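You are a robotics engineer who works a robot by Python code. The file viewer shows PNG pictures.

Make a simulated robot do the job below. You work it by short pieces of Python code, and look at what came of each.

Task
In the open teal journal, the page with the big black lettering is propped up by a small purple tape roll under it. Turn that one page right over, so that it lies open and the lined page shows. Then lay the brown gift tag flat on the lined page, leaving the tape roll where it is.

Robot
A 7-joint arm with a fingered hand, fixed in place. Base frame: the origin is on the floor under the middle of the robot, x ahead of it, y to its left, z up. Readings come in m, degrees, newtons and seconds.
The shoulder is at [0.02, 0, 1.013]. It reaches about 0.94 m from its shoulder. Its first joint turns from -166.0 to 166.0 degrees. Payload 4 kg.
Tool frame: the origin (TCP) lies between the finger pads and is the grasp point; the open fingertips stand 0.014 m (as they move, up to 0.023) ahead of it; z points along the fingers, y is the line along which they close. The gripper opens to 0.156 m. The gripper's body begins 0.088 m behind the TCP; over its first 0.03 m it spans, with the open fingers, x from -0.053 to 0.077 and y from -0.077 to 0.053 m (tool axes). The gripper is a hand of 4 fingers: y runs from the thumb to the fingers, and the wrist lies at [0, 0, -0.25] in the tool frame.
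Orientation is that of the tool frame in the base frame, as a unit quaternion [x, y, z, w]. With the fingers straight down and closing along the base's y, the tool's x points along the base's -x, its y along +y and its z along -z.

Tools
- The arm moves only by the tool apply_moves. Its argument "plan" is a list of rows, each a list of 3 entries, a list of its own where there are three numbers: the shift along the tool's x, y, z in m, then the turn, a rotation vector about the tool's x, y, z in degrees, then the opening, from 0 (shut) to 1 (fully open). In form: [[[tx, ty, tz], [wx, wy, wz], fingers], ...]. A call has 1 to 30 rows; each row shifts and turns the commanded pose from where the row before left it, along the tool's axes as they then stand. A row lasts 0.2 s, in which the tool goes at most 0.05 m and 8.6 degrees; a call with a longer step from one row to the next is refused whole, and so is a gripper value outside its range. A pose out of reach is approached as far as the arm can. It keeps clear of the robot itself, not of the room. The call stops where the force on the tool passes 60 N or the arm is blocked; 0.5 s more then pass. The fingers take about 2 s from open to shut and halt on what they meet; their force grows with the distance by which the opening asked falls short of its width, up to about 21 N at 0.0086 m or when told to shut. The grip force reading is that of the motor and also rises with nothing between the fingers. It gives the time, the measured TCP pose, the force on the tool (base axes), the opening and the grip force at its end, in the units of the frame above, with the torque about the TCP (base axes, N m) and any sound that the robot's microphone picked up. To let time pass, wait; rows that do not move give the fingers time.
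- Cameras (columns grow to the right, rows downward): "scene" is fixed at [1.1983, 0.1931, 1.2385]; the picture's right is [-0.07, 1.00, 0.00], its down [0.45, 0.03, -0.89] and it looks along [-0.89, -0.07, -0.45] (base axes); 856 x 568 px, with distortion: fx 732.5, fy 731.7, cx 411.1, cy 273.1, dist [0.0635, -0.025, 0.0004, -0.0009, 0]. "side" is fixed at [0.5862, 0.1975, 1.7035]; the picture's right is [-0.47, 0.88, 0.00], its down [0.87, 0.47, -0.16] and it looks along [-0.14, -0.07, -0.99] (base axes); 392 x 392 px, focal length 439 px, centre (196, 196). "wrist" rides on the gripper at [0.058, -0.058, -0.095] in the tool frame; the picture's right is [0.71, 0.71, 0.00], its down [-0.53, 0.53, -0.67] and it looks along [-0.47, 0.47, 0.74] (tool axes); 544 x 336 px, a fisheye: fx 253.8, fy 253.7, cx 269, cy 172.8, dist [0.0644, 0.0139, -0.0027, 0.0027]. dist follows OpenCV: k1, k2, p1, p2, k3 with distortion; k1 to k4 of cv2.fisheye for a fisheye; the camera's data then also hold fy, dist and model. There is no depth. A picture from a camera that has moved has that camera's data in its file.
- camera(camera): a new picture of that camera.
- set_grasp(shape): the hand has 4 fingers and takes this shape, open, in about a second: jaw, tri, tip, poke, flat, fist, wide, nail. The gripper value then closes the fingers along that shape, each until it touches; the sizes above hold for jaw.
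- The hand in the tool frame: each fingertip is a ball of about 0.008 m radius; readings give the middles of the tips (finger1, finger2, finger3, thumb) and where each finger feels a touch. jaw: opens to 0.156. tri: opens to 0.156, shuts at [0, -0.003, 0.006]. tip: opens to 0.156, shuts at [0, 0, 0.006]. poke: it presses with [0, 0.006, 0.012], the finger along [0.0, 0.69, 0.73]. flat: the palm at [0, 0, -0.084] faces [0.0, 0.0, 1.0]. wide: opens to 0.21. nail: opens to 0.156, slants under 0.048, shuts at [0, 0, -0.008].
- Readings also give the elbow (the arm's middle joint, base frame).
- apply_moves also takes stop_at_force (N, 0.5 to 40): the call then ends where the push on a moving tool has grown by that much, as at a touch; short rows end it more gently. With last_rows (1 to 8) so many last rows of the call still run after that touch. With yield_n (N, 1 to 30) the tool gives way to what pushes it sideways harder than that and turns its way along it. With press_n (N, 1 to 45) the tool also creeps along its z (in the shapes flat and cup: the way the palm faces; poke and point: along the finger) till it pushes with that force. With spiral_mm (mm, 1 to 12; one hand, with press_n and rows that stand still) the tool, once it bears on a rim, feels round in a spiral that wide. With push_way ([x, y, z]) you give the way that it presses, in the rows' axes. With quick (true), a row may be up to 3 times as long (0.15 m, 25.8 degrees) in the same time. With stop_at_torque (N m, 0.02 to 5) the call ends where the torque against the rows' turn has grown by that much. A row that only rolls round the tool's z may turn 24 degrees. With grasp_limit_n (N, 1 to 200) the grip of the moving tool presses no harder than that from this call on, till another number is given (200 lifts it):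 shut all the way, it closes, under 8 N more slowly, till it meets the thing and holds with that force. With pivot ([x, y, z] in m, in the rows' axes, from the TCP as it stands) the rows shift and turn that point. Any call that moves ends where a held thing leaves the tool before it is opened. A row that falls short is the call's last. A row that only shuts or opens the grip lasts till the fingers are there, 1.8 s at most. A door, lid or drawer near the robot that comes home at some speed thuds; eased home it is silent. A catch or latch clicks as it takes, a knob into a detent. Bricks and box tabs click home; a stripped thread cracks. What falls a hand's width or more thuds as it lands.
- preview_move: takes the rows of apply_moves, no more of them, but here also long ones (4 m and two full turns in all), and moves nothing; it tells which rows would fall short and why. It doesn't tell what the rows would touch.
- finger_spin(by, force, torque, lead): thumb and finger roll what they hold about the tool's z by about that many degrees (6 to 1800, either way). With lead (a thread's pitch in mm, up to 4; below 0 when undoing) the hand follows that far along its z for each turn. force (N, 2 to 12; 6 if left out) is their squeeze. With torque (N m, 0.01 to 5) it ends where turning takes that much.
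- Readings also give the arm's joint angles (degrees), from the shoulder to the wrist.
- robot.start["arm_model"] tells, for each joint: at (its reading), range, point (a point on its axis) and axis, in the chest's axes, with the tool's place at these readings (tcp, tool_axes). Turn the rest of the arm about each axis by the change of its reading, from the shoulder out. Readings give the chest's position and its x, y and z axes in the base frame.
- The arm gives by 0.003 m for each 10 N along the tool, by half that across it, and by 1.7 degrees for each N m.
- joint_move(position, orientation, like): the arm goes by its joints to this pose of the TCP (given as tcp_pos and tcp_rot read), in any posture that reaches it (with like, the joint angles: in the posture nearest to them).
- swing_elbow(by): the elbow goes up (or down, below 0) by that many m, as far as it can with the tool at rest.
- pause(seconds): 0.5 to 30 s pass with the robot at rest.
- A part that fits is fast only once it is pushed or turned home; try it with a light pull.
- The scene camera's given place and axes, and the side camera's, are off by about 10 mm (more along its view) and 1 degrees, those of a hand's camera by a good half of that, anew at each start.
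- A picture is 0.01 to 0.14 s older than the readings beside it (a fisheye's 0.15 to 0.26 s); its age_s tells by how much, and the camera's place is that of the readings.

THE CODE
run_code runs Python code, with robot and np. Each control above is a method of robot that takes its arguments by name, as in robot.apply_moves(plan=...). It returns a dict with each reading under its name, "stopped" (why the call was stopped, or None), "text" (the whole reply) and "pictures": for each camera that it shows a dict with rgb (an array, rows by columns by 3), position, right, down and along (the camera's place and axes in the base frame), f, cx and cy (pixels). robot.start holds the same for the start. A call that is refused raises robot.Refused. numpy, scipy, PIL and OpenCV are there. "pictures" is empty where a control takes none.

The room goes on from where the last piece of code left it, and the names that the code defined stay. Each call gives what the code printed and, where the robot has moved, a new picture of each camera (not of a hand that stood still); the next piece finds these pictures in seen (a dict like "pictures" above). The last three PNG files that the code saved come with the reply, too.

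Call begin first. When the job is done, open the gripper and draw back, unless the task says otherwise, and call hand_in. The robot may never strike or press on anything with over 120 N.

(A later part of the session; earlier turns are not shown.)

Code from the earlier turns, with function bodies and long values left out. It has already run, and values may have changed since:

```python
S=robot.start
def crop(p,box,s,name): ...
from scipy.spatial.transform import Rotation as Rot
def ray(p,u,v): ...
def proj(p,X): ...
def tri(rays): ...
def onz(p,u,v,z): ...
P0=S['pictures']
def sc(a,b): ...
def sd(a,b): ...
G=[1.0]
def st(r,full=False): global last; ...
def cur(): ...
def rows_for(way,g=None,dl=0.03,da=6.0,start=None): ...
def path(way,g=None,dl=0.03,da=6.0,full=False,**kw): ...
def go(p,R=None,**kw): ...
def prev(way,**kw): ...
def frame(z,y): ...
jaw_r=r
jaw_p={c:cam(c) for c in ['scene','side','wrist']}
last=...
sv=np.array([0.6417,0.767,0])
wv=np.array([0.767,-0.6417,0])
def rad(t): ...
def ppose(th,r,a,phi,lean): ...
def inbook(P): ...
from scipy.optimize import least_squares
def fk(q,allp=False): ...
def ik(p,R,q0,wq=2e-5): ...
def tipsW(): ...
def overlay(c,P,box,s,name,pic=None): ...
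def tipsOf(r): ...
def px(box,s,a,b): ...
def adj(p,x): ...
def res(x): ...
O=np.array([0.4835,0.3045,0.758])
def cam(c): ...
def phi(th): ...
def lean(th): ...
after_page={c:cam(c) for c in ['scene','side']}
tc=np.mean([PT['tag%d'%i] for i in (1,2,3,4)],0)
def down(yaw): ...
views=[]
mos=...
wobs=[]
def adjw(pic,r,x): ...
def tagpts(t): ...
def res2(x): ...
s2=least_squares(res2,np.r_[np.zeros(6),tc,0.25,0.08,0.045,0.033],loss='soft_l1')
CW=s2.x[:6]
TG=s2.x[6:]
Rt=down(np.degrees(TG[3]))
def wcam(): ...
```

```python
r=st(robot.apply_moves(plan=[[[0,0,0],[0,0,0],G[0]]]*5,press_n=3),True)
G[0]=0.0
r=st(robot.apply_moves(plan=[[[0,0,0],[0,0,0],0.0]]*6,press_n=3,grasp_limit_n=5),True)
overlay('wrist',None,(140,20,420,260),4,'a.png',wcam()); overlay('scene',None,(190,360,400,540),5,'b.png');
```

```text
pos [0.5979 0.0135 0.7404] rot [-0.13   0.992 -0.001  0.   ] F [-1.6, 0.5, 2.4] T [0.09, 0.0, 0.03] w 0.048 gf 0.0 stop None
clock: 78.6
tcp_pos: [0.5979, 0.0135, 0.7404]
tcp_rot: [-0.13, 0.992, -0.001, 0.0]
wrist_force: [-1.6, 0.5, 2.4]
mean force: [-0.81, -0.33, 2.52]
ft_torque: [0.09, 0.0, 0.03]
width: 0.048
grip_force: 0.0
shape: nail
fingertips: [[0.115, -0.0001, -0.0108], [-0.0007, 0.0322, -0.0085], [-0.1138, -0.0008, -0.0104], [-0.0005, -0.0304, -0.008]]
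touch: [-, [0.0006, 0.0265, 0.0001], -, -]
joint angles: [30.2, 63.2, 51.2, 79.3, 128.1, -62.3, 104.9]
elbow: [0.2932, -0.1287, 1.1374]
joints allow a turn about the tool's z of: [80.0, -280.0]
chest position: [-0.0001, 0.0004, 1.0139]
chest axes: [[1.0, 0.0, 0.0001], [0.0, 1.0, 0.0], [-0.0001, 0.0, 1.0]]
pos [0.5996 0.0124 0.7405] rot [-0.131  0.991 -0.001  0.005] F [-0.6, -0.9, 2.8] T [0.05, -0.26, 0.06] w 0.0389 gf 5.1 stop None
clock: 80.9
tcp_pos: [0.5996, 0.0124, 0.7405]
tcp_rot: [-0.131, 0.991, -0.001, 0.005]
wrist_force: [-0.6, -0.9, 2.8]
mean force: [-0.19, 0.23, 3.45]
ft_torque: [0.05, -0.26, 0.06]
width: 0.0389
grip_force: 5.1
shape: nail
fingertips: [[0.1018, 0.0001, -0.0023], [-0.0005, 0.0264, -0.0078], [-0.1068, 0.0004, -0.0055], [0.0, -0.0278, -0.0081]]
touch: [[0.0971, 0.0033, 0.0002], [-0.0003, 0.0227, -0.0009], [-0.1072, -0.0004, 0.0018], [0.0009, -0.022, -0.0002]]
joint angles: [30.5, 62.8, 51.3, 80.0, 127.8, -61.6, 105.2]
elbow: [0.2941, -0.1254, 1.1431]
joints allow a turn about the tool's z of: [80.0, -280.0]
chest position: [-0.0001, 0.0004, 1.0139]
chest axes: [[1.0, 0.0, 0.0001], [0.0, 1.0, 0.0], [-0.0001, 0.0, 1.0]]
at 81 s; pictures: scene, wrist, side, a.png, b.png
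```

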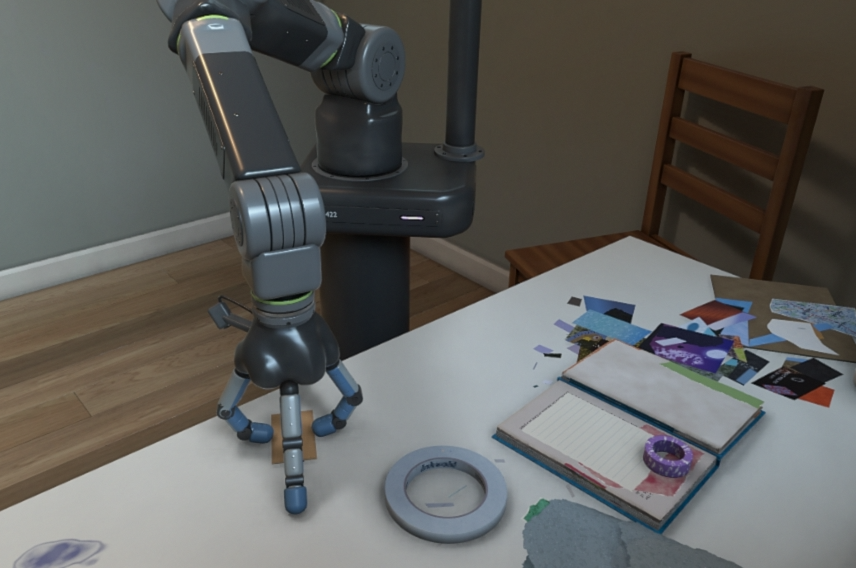

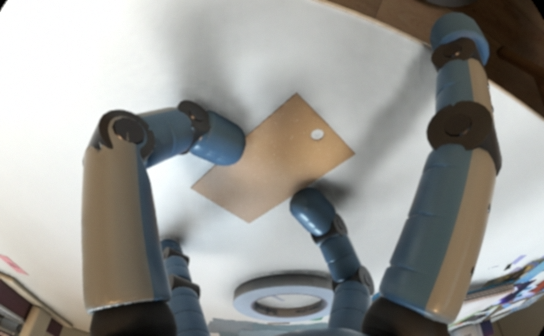

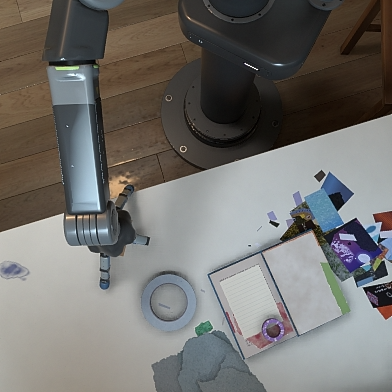

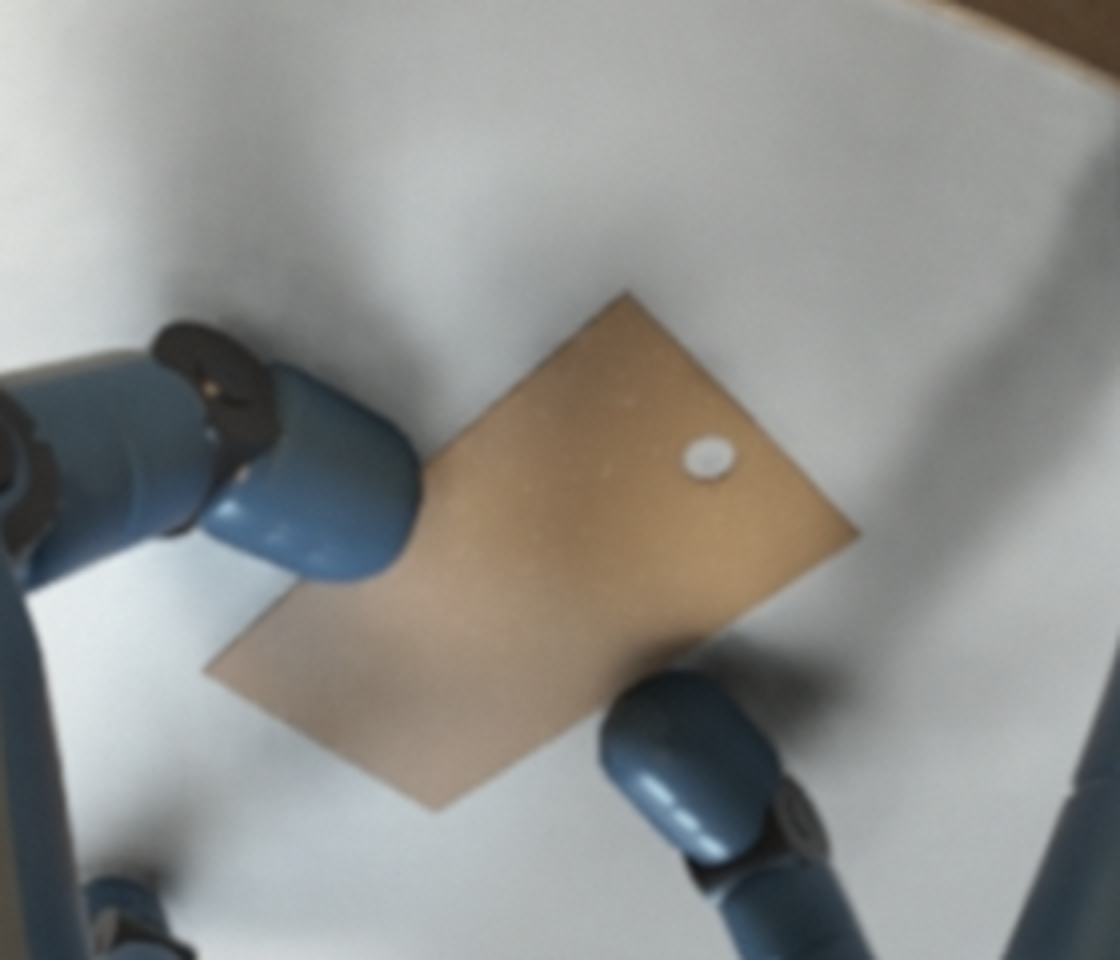

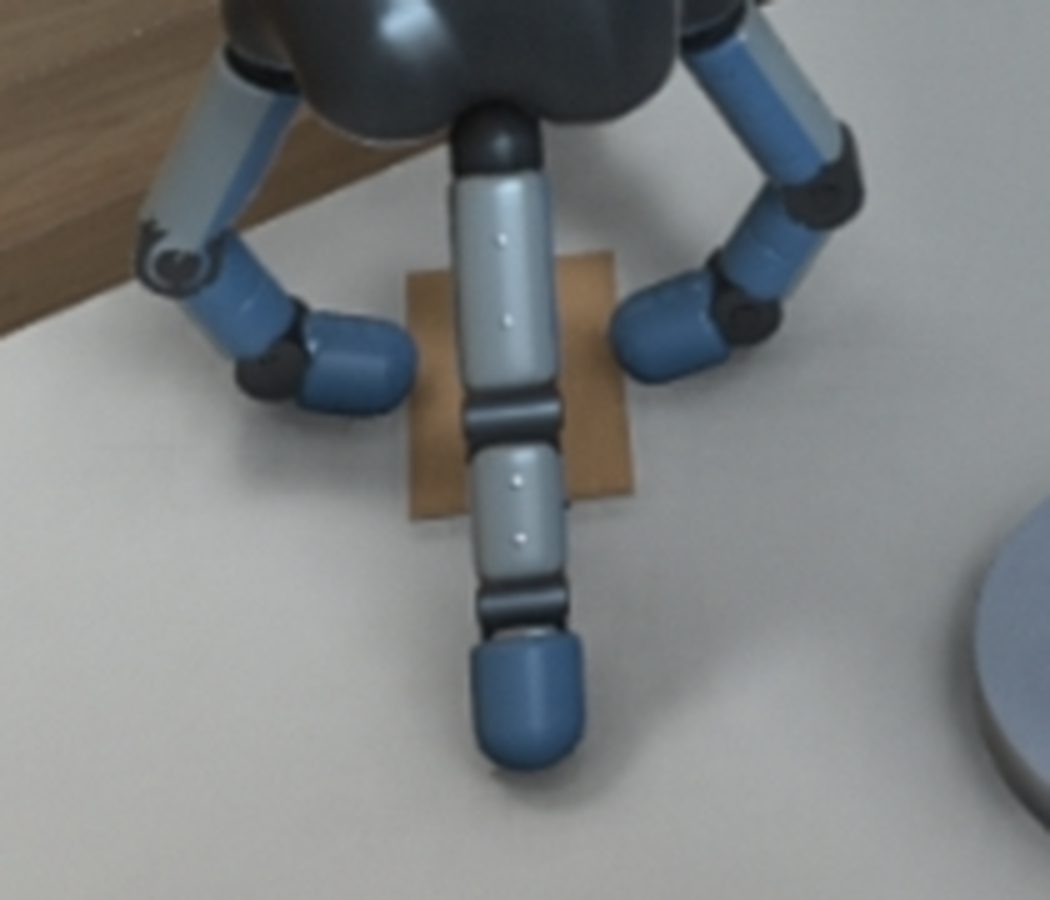

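```python
r=st(robot.apply_moves(plan=[[[0,0,-0.004],[0,0,0],0.0]]*5),True)
overlay('wrist',None,(140,20,420,260),4,'a.png',wcam()); overlay('scene',None,(190,360,400,540),5,'b.png');
```

```text
pos [0.5985 0.0129 0.7597] rot [-0.13   0.992 -0.001  0.   ] F [-0.6, 1.0, -1.0] T [0.04, 0.0, 0.03] w 0.0389 gf 5.0 stop None
clock: 82.4
tcp_pos: [0.5985, 0.0129, 0.7597]
tcp_rot: [-0.13, 0.992, -0.001, 0.0]
wrist_force: [-0.6, 1.0, -1.0]
ft_torque: [0.04, 0.0, 0.03]
width: 0.0389
grip_force: 5.0
shape: nail
fingertips: [[0.0941, 0.0001, 0.0026], [-0.0005, 0.0264, -0.0078], [-0.1023, 0.0003, -0.0013], [0.0, -0.0278, -0.0081]]
touch: [-, [-0.0004, 0.0232, -0.0001], -, [0.0012, -0.0217, 0.0008]]
joint angles: [30.7, 61.4, 52.2, 79.4, 129.2, -63.9, 104.4]
elbow: [0.2882, -0.127, 1.1494]
joints allow a turn about the tool's z of: [80.0, -280.0]
chest position: [-0.0, 0.0004, 1.0139]
chest axes: [[1.0, 0.0, 0.0], [0.0, 1.0, 0.0], [0.0, 0.0, 1.0]]
at 82 s; pictures: scene, wrist, side, a.png, b.png
```

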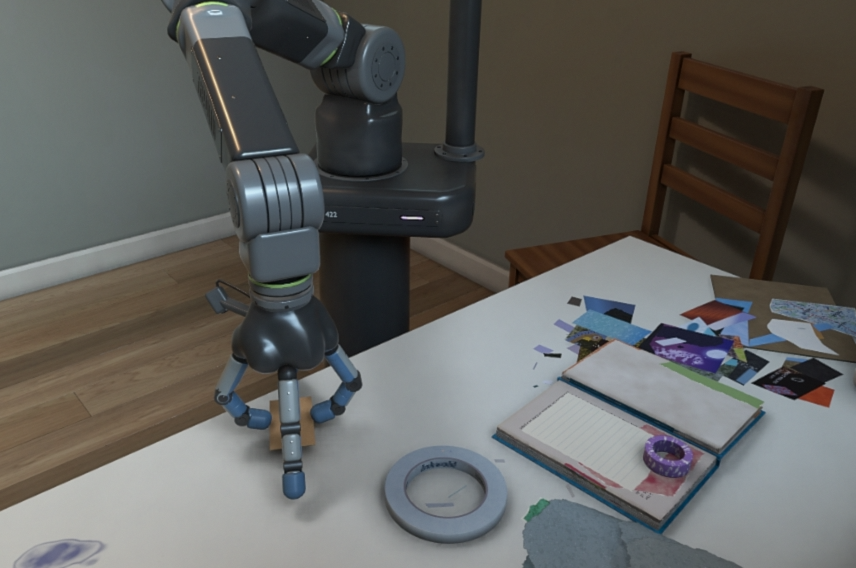

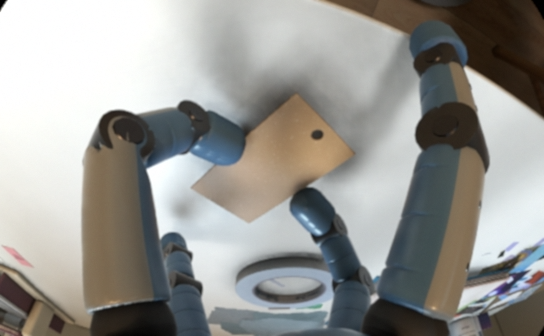

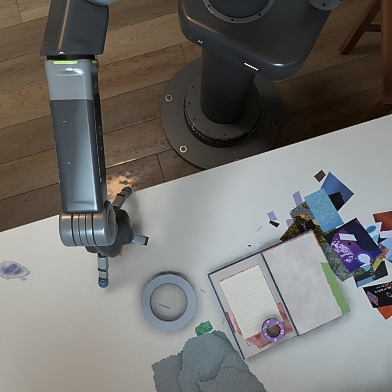

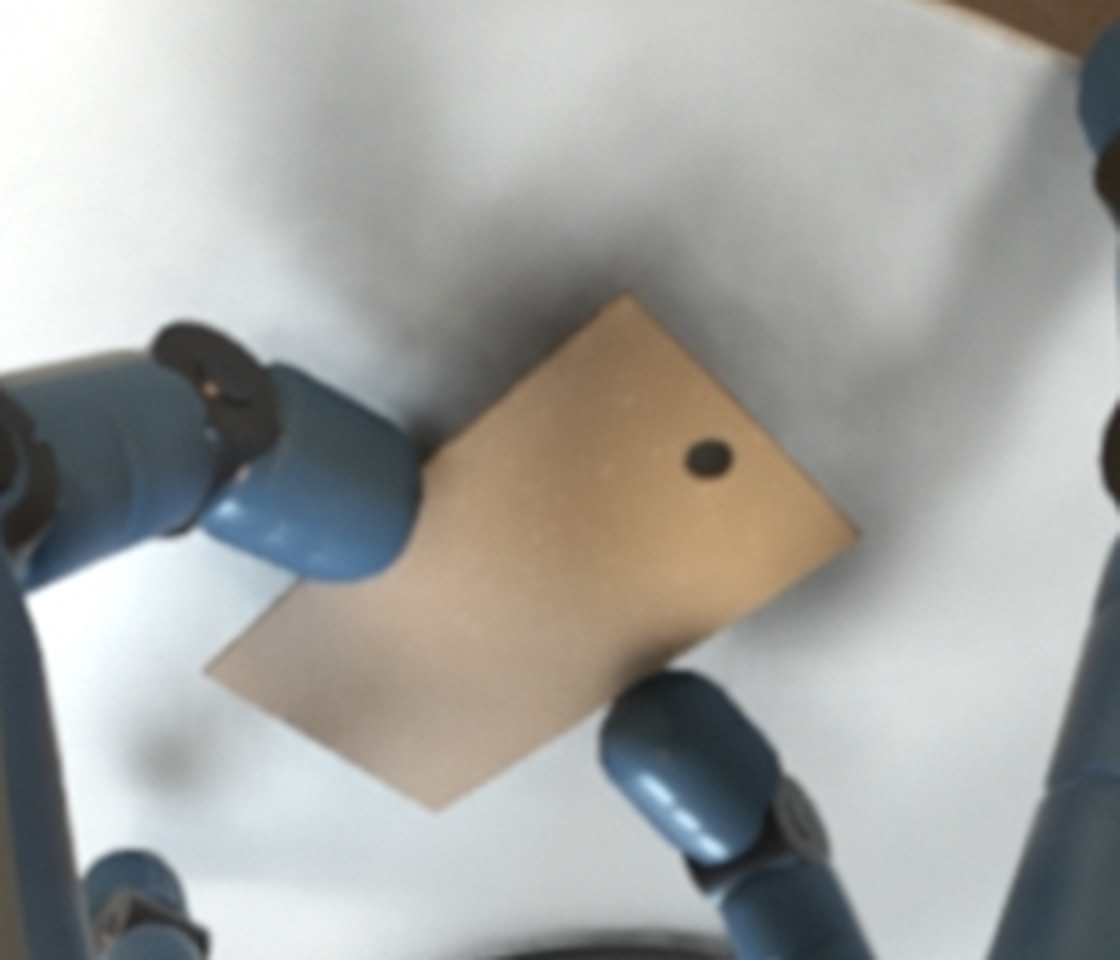

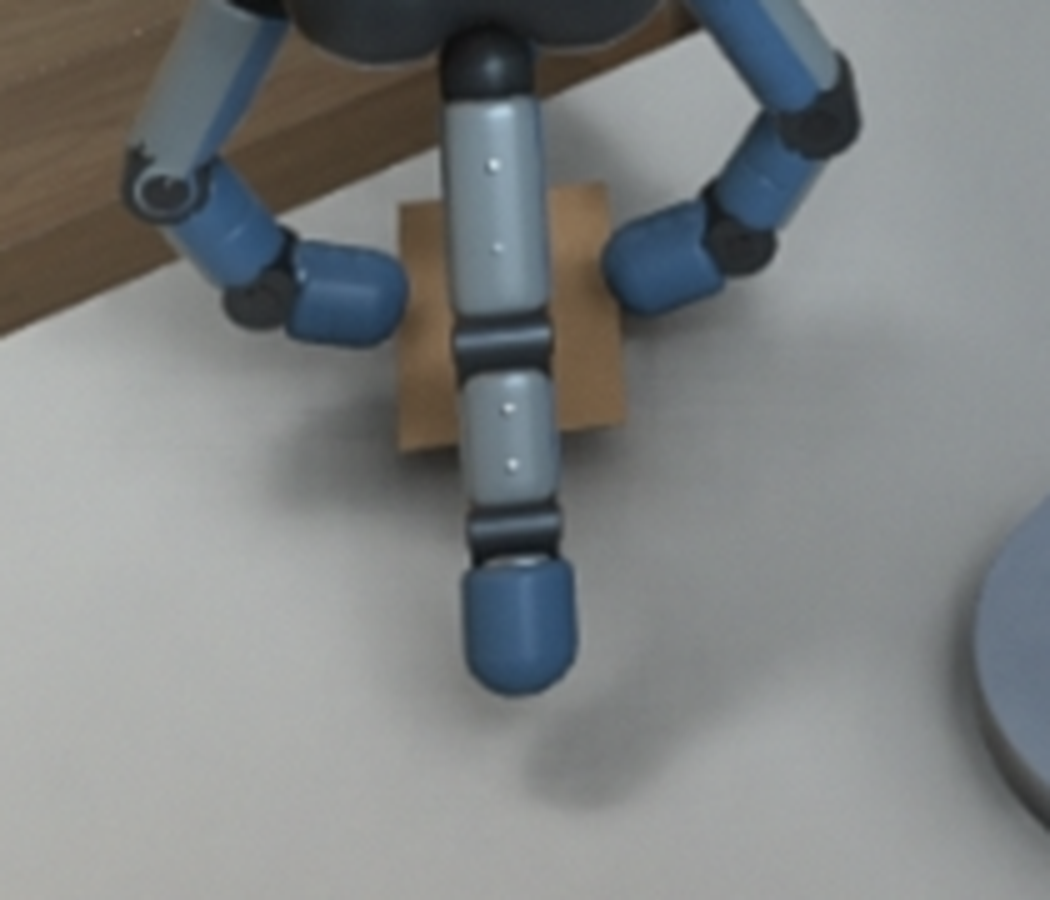

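```python
r=st(robot.apply_moves(plan=[[[0,0,-0.008],[0,0,0],0.0]]*6),True)
overlay('side',None,(195,240,305,365),9,'a.png',after_page['side'])
for n,(a,b) in dict(A=(207,520),B=(394,372),C=(650,768),no=(110,510),fo=(762,882),ns=(358,325),fs=(985,630)).items():
    print(n,inbook(onz(after_page['scene'],*sc(a,b),0.754)))
for a,b in [(795,600),(700,590),(890,612)]: print('roll',inbook(onz(after_page['scene'],*sc(a,b),0.769)))
```

```text
pos [0.5985 0.0135 0.8068] rot [-0.13   0.992 -0.001  0.   ] F [0.2, -0.1, -0.5] T [0.01, -0.01, -0.01] w 0.0389 gf 4.6 stop None
clock: 84.1
tcp_pos: [0.5985, 0.0135, 0.8068]
tcp_rot: [-0.13, 0.992, -0.001, 0.0]
wrist_force: [0.2, -0.1, -0.5]
ft_torque: [0.01, -0.01, -0.01]
width: 0.0389
grip_force: 4.6
shape: nail
fingertips: [[0.0941, 0.0001, 0.0026], [-0.0005, 0.0264, -0.0078], [-0.1023, 0.0003, -0.0013], [0.0, -0.0278, -0.0081]]
touch: [-, [0.0, 0.0227, -0.0009], -, [0.0008, -0.0216, 0.0003]]
joint angles: [31.8, 57.4, 54.6, 79.0, 132.0, -68.0, 103.2]
elbow: [0.28, -0.1277, 1.1689]
joints allow a turn about the tool's z of: [80.0, -280.0]
chest position: [-0.0, 0.0004, 1.0139]
chest axes: [[1.0, 0.0, 0.0], [0.0, 1.0, 0.0], [0.0, 0.0, 1.0]]
A [[ 0.106  0.024 -0.004]]
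B [[ 0.0157  0.0209 -0.004 ]]
C [[ 0.1024  0.1499 -0.004 ]]
no [[ 0.1212  0.004  -0.004 ]]
fo [[ 0.1159  0.1851 -0.004 ]]
ns [[ 0.0042  0.0008 -0.004 ]]
fs [[-0.0016  0.1825 -0.004 ]]
roll [[0.041  0.1516 0.011 ]]
roll [[0.0547 0.1338 0.011 ]]
roll [[0.0281 0.1695 0.011 ]]
at 84 s; pictures: scene, wrist, side, a.png
```

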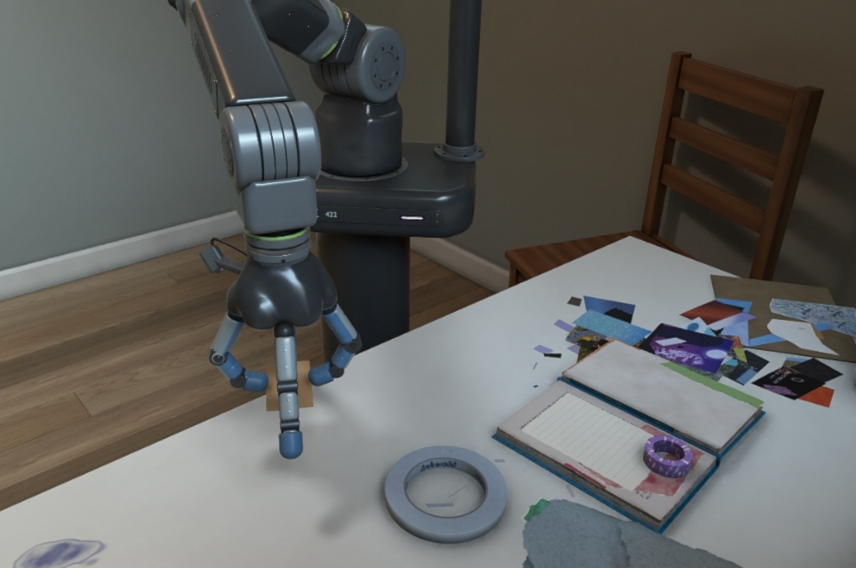

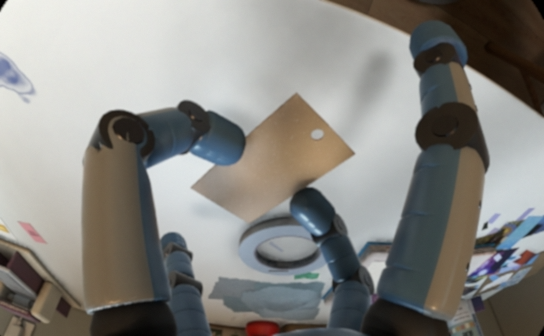

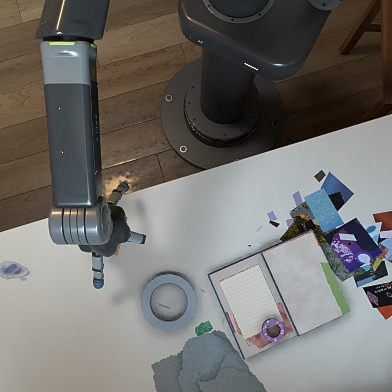

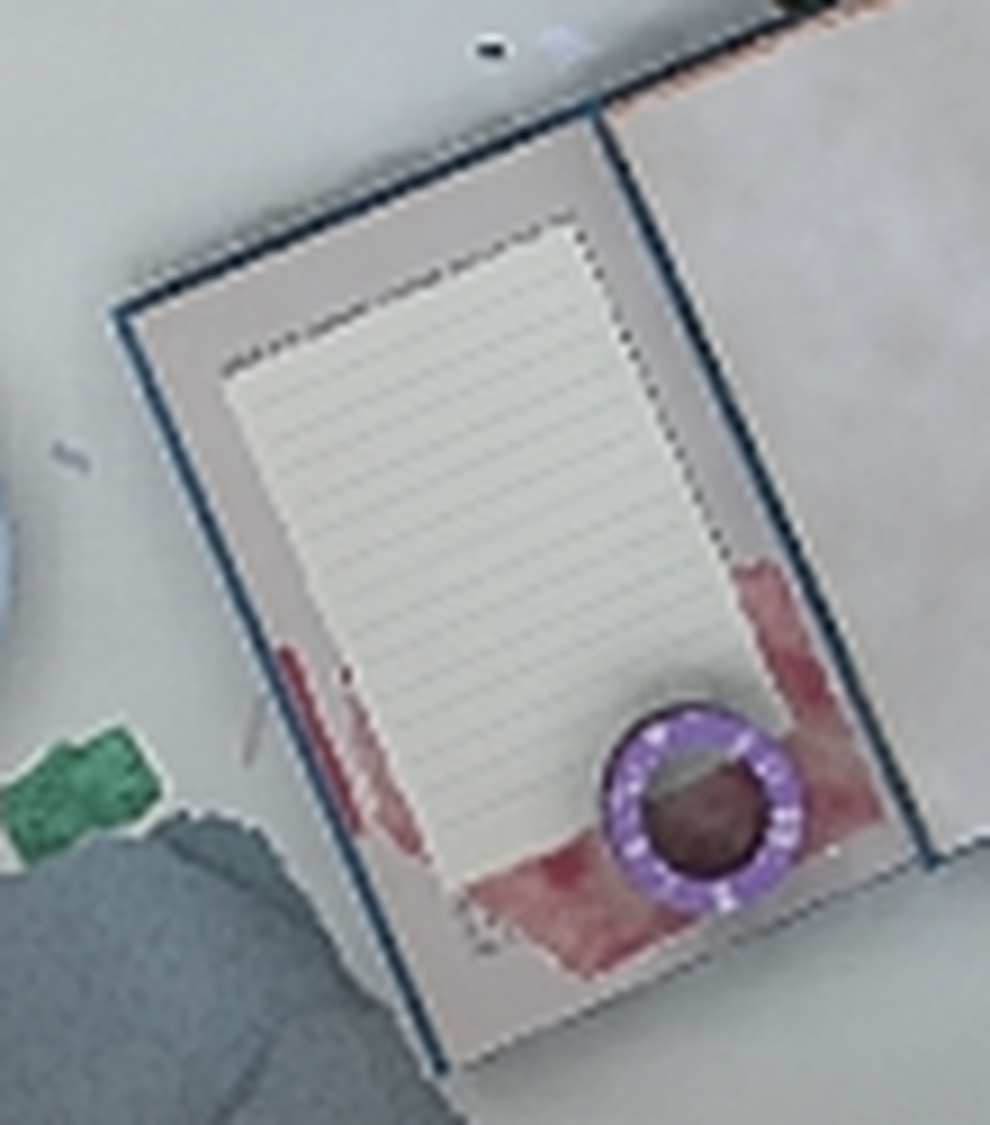

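```python
pl=O+0.064*wv+0.074*sv; Rp=down(30)
way=[([pl[0],pl[1],0.807],Rp),([pl[0],pl[1],0.752],Rp)]
prev(way)
r=path(way[:1],dl=0.014,da=2,full=True)
r=go([pl[0],pl[1],0.782],Rp,dl=0.006,stop_at_force=2,full=True)
print(inbook(tipsW()))
overlay('wrist',None,(100,20,460,320),3,'a.png',wcam()); overlay('scene',None,(470,300,800,550),4,'b.png');
```

```text
every row is in reach
fingertips at the last pose, as now bent (base frame): [[0.5, 0.274, 0.75], [0.568, 0.344, 0.762], [0.67, 0.371, 0.754], [0.595, 0.297, 0.761]]
pos [0.5808 0.3189 0.8079] rot [-0.255  0.967  0.001  0.001] F [-0.1, 0.7, 0.2] T [0.01, 0.01, 0.0] w 0.0389 gf 5.2 stop None
clock: 89.1
tcp_pos: [0.5808, 0.3189, 0.8079]
tcp_rot: [-0.255, 0.967, 0.001, 0.001]
wrist_force: [-0.1, 0.7, 0.2]
ft_torque: [0.01, 0.01, 0.0]
width: 0.0389
grip_force: 5.2
shape: nail
fingertips: [[0.0941, 0.0001, 0.0026], [-0.0005, 0.0264, -0.0078], [-0.1023, 0.0003, -0.0013], [0.0, -0.0278, -0.0081]]
touch: [-, [0.0012, 0.0227, -0.0008], -, [-0.0011, -0.0225, -0.0006]]
joint angles: [-6.3, 67.3, 54.0, 55.2, 130.1, -76.8, 109.7]
elbow: [0.3237, 0.0616, 1.1183]
joints allow a turn about the tool's z of: [70.0, -280.0]
chest position: [-0.0, 0.0004, 1.0139]
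chest axes: [[1.0, 0.0, 0.0], [0.0, 1.0, 0.0], [0.0, 0.0, 1.0]]
pos [0.5817 0.3227 0.7812] rot [-0.26   0.966  0.     0.   ] F [-0.1, -0.3, 0.9] T [0.04, 0.02, 0.02] w 0.0388 gf 5.1 stop None
clock: 90.7
tcp_pos: [0.5817, 0.3227, 0.7812]
tcp_rot: [-0.26, 0.966, 0.0, 0.0]
wrist_force: [-0.1, -0.3, 0.9]
ft_torque: [0.04, 0.02, 0.02]
width: 0.0388
grip_force: 5.1
shape: nail
fingertips: [[0.0941, 0.0001, 0.0026], [0.0004, 0.0282, -0.0084], [-0.1023, 0.0003, -0.0013], [0.0, -0.0278, -0.0081]]
touch: [-, [0.0015, 0.0233, 0.0002], -, [-0.0024, -0.0225, -0.0011]]
joint angles: [-6.8, 69.6, 53.0, 55.2, 129.2, -74.5, 109.6]
elbow: [0.3261, 0.0659, 1.1068]
joints allow a turn about the tool's z of: [70.0, -280.0]
chest position: [-0.0, 0.0004, 1.0139]
chest axes: [[1.0, 0.0, 0.0], [0.0, 1.0, 0.0], [0.0, 0.0, 1.0]]
[[ 0.0314 -0.0114  0.0206]
 [ 0.037   0.0862  0.0316]
 [ 0.0983  0.1732  0.0245]
 [ 0.0898  0.0675  0.0313]]
at 91 s; pictures: scene, wrist, side, a.png, b.png
```

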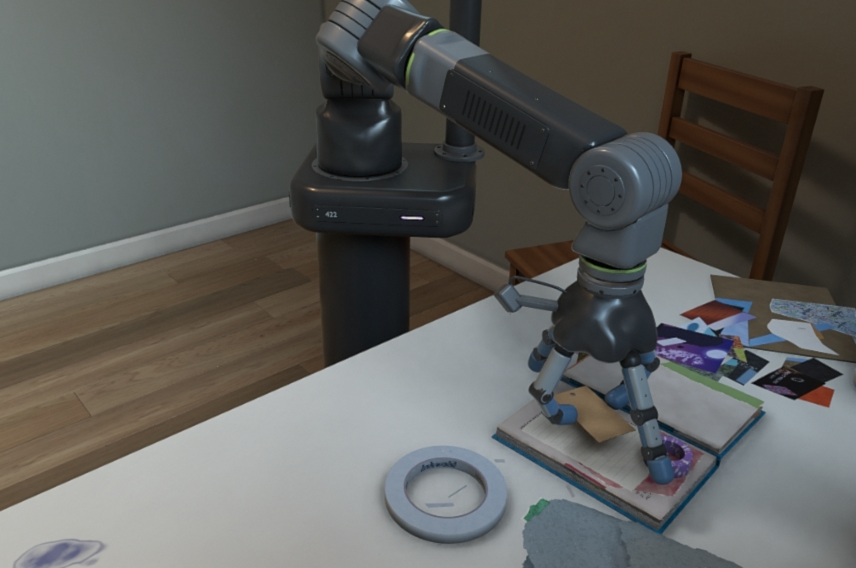

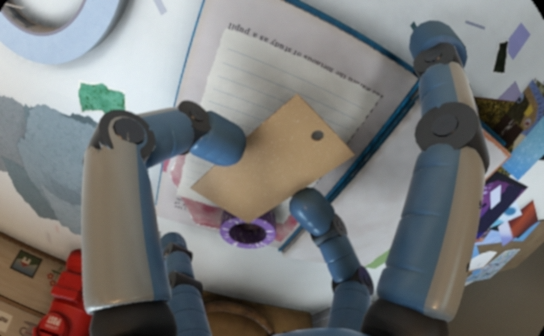

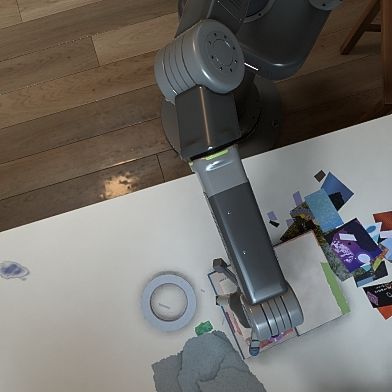

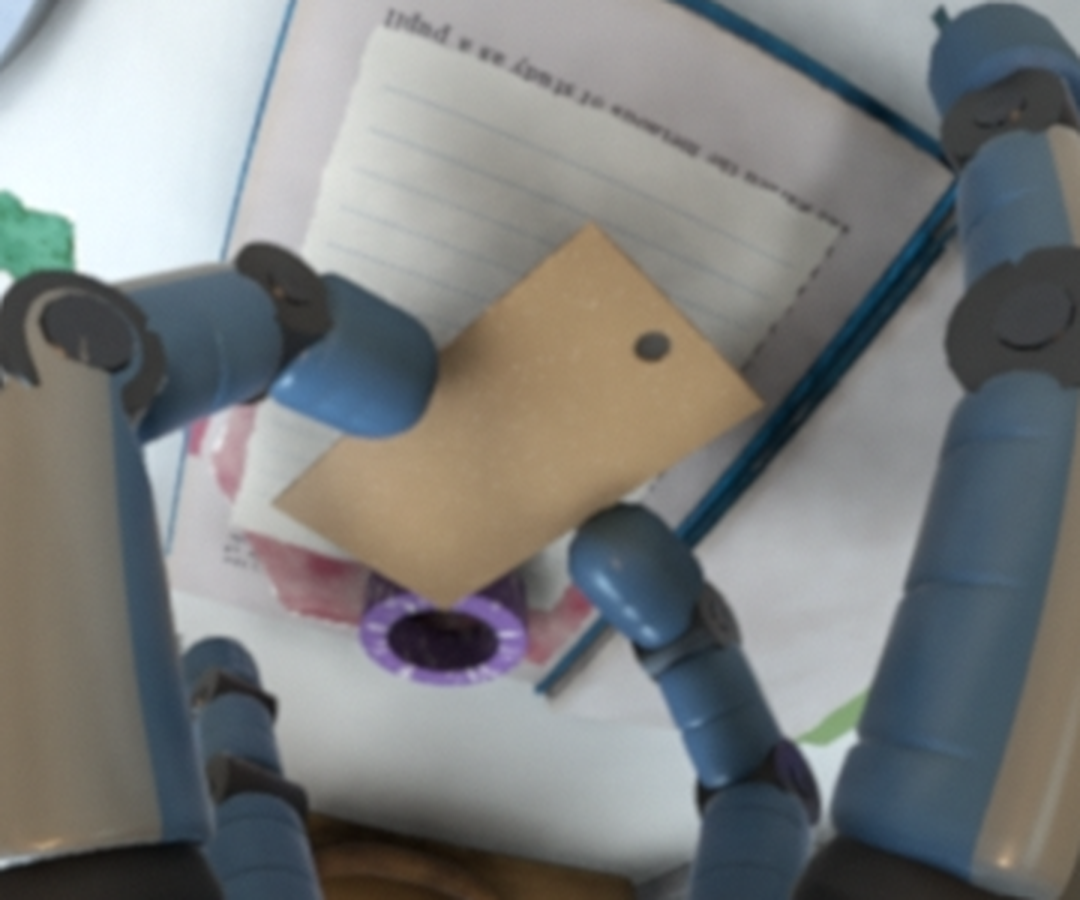

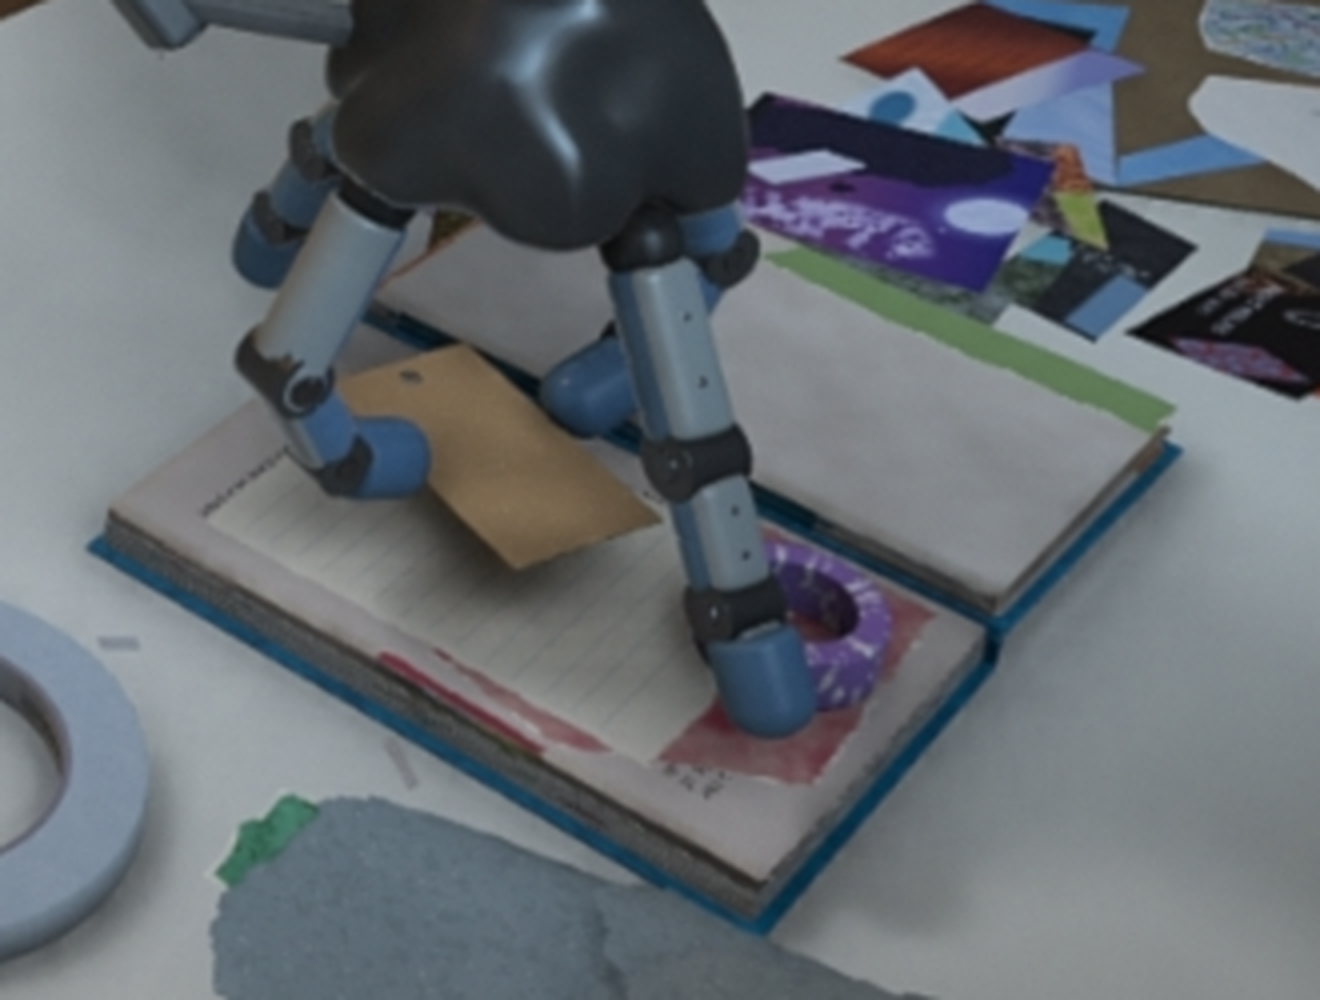

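```python
p,R=cur(); q=p-0.004*sv
r=path([([q[0],q[1],0.772],R),([q[0],q[1],0.750],R)],dl=0.0013,stop_at_force=2,full=True)
print(inbook(tipsW()))
overlay('wrist',None,(100,20,460,320),3,'a.png',wcam()); overlay('scene',None,(470,300,800,550),4,'b.png');
```

```text
pos [0.5766 0.3184 0.7598] rot [-0.26   0.966  0.001  0.004] F [0.5, 0.2, 1.2] T [0.03, -0.09, -0.03] w 0.0388 gf 5.4 stop stopped in row 21: the force on the tool changed by as much as was asked; the commanded pose now lies on the row's line, as far along as the tool got
clock: 95.4
tcp_pos: [0.5766, 0.3184, 0.7598]
tcp_rot: [-0.26, 0.966, 0.001, 0.004]
wrist_force: [0.5, 0.2, 1.2]
ft_torque: [0.03, -0.09, -0.03]
width: 0.0388
grip_force: 5.4
shape: nail
fingertips: [[0.0941, 0.0001, 0.0026], [0.0004, 0.0282, -0.0084], [-0.1023, 0.0003, -0.0013], [0.0, -0.0278, -0.0081]]
touch: [-, [0.0002, 0.0227, -0.0005], [-0.1016, 0.0001, 0.0058], [-0.0022, -0.0226, -0.0009]]
joint angles: [-6.0, 70.5, 52.3, 57.8, 128.4, -71.5, 110.6]
elbow: [0.3344, 0.0618, 1.1021]
joints allow a turn about the tool's z of: [70.0, -280.0]
chest position: [-0.0, 0.0004, 1.0139]
chest axes: [[1.0, 0.0, 0.0], [0.0, 1.0, 0.0], [0.0, 0.0, 1.0]]
stopped in row 21: the force on the tool changed by as much as was asked; the commanded pose now lies on the row's line, as far along as the tool got
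[[ 0.0303 -0.018  -0.0016]
 [ 0.0358  0.0796  0.0102]
 [ 0.0971  0.1667  0.0039]
 [ 0.0886  0.0609  0.0099]]
at 95 s; pictures: scene, wrist, side, a.png, b.png
```

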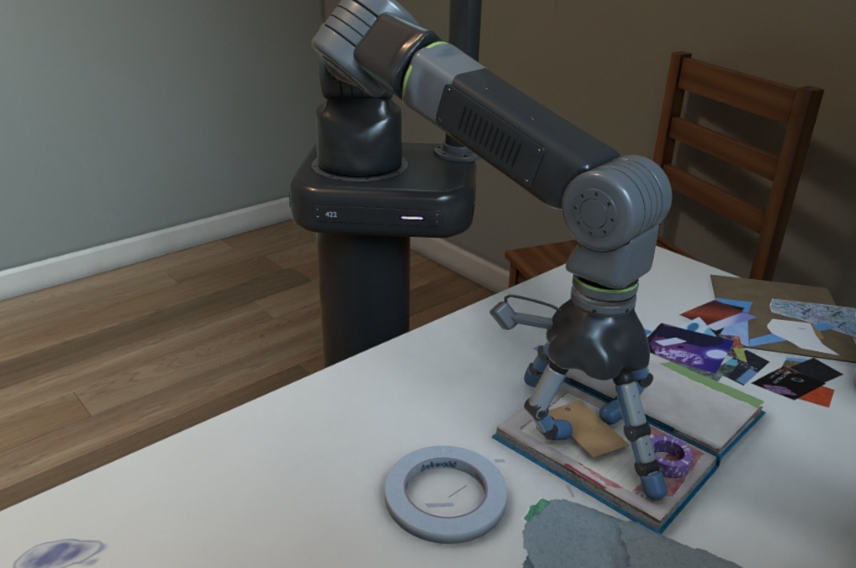

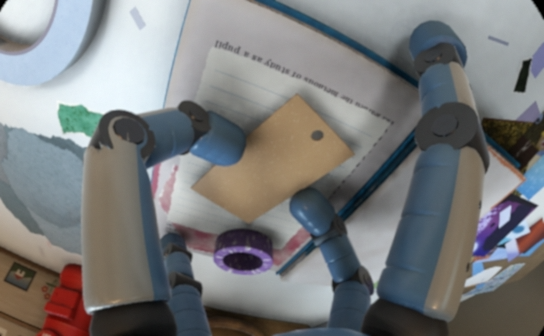

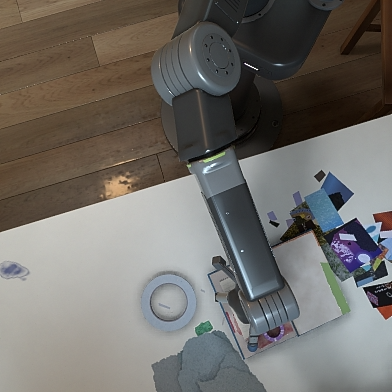

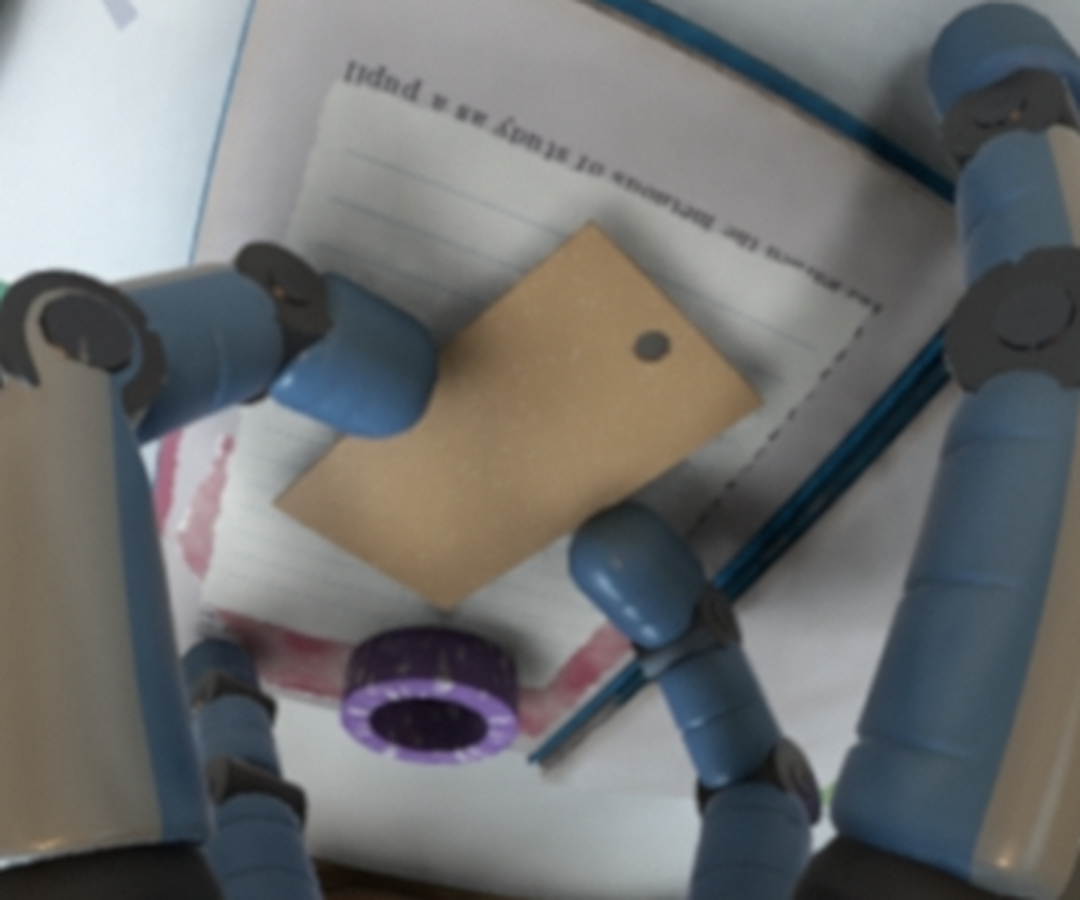

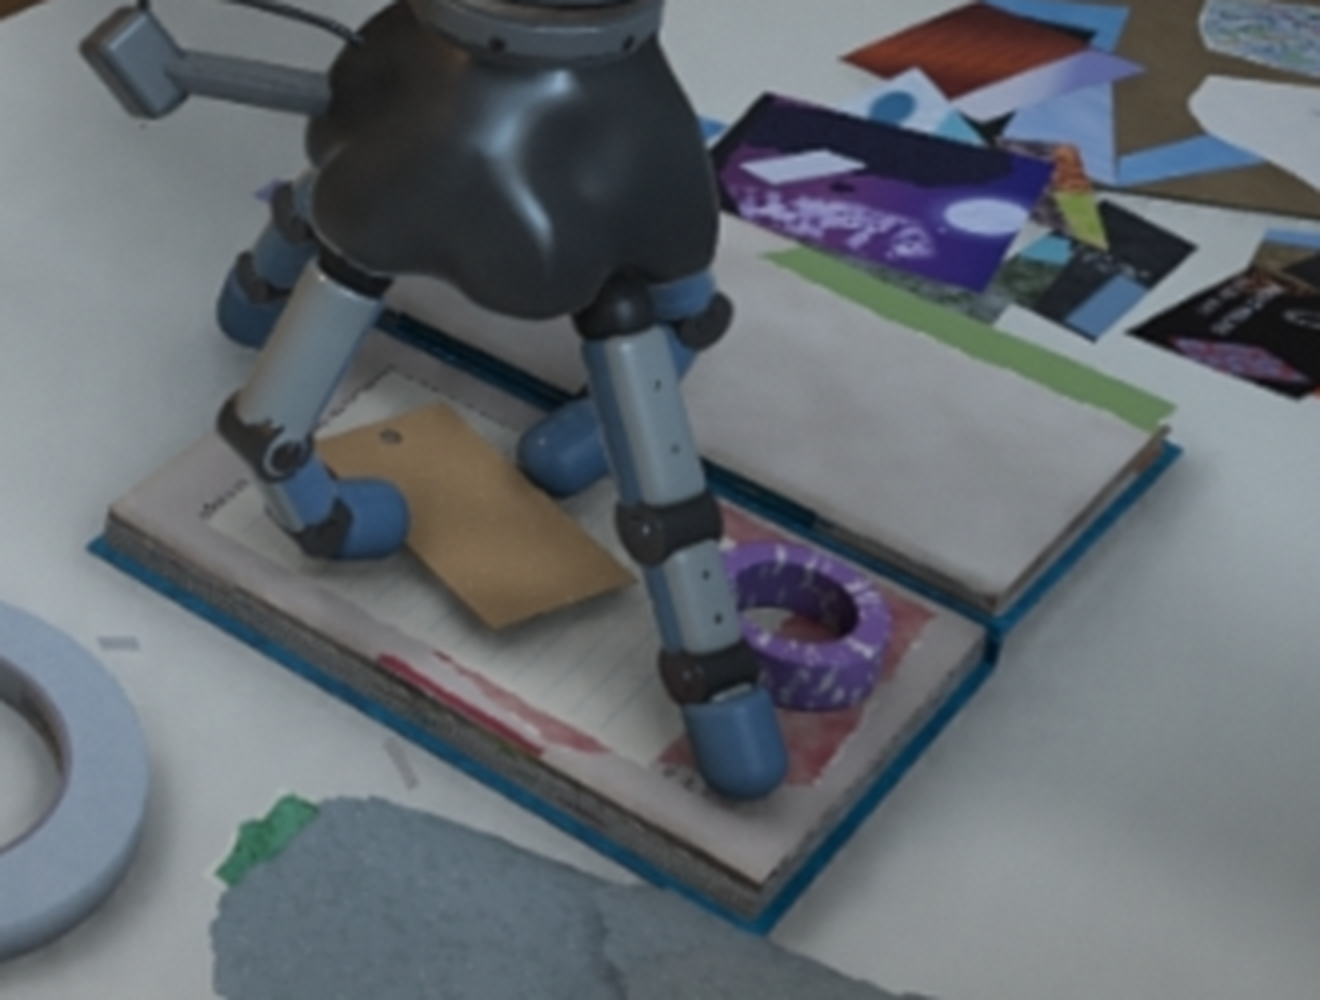

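```python
r=st(robot.apply_moves(plan=[[[0,0,0.0003],[0,-0.4,0],0.0]]*4,pivot=[-0.102,0,0.006],stop_at_force=3),True)
G[0]=0.34
r=st(robot.apply_moves(plan=[[[0,0,0],[0,0,0],0.28],[[0,0,0],[0,0,0],0.31],[[0,0,0],[0,0,0],0.34],[[0,0,0],[0,0,0],0.34]]),True)
overlay('wrist',None,(100,20,460,320),3,'a.png',wcam()); overlay('scene',None,(470,300,800,550),4,'b.png');
```

```text
pos [0.5771 0.3175 0.7557] rot [-0.26   0.966  0.007  0.014] F [-0.6, -0.6, 1.6] T [0.09, -0.15, 0.01] w 0.0388 gf 5.0 stop None
clock: 96.8
tcp_pos: [0.5771, 0.3175, 0.7557]
tcp_rot: [-0.26, 0.966, 0.007, 0.014]
wrist_force: [-0.6, -0.6, 1.6]
ft_torque: [0.09, -0.15, 0.01]
width: 0.0388
grip_force: 5.0
shape: nail
fingertips: [[0.0941, 0.0001, 0.0026], [0.0004, 0.0282, -0.0084], [-0.1032, 0.0002, -0.0008], [0.0, -0.0278, -0.0081]]
touch: [-, [0.002, 0.0227, 0.0001], [-0.1027, -0.0001, 0.0046], [-0.0026, -0.0222, -0.0005]]
joint angles: [-4.8, 69.8, 52.3, 60.4, 127.9, -69.1, 111.6]
elbow: [0.3308, 0.0586, 1.1069]
joints allow a turn about the tool's z of: [70.0, -290.0]
chest position: [-0.0, 0.0004, 1.0139]
chest axes: [[1.0, 0.0, 0.0], [0.0, 1.0, 0.0], [0.0, 0.0, 1.0]]
pos [0.5786 0.3168 0.7563] rot [-0.26   0.965  0.007  0.011] F [1.0, -0.5, 3.9] T [0.06, 0.05, -0.02] w 0.0514 gf 0.1 stop None
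clock: 99.1
tcp_pos: [0.5786, 0.3168, 0.7563]
tcp_rot: [-0.26, 0.965, 0.007, 0.011]
wrist_force: [1.0, -0.5, 3.9]
mean force: [-0.25, 0.11, 2.8]
ft_torque: [0.06, 0.05, -0.02]
width: 0.0514
grip_force: 0.1
shape: nail
fingertips: [[0.1079, -0.0002, -0.0056], [-0.0002, 0.0331, -0.0061], [-0.1098, 0.0001, -0.007], [-0.0001, -0.0329, -0.0064]]
touch: [-, [0.0053, 0.0281, 0.003], -, [0.0052, -0.0304, 0.0018]]
joint angles: [-5.0, 70.0, 52.3, 59.8, 128.1, -69.7, 111.2]
elbow: [0.3291, 0.0572, 1.1018]
joints allow a turn about the tool's z of: [70.0, -290.0]
chest position: [-0.0, 0.0004, 1.0139]
chest axes: [[1.0, 0.0, 0.0001], [0.0, 1.0, 0.0], [-0.0001, 0.0, 1.0]]
at 99 s; pictures: scene, wrist, side, a.png, b.png
```

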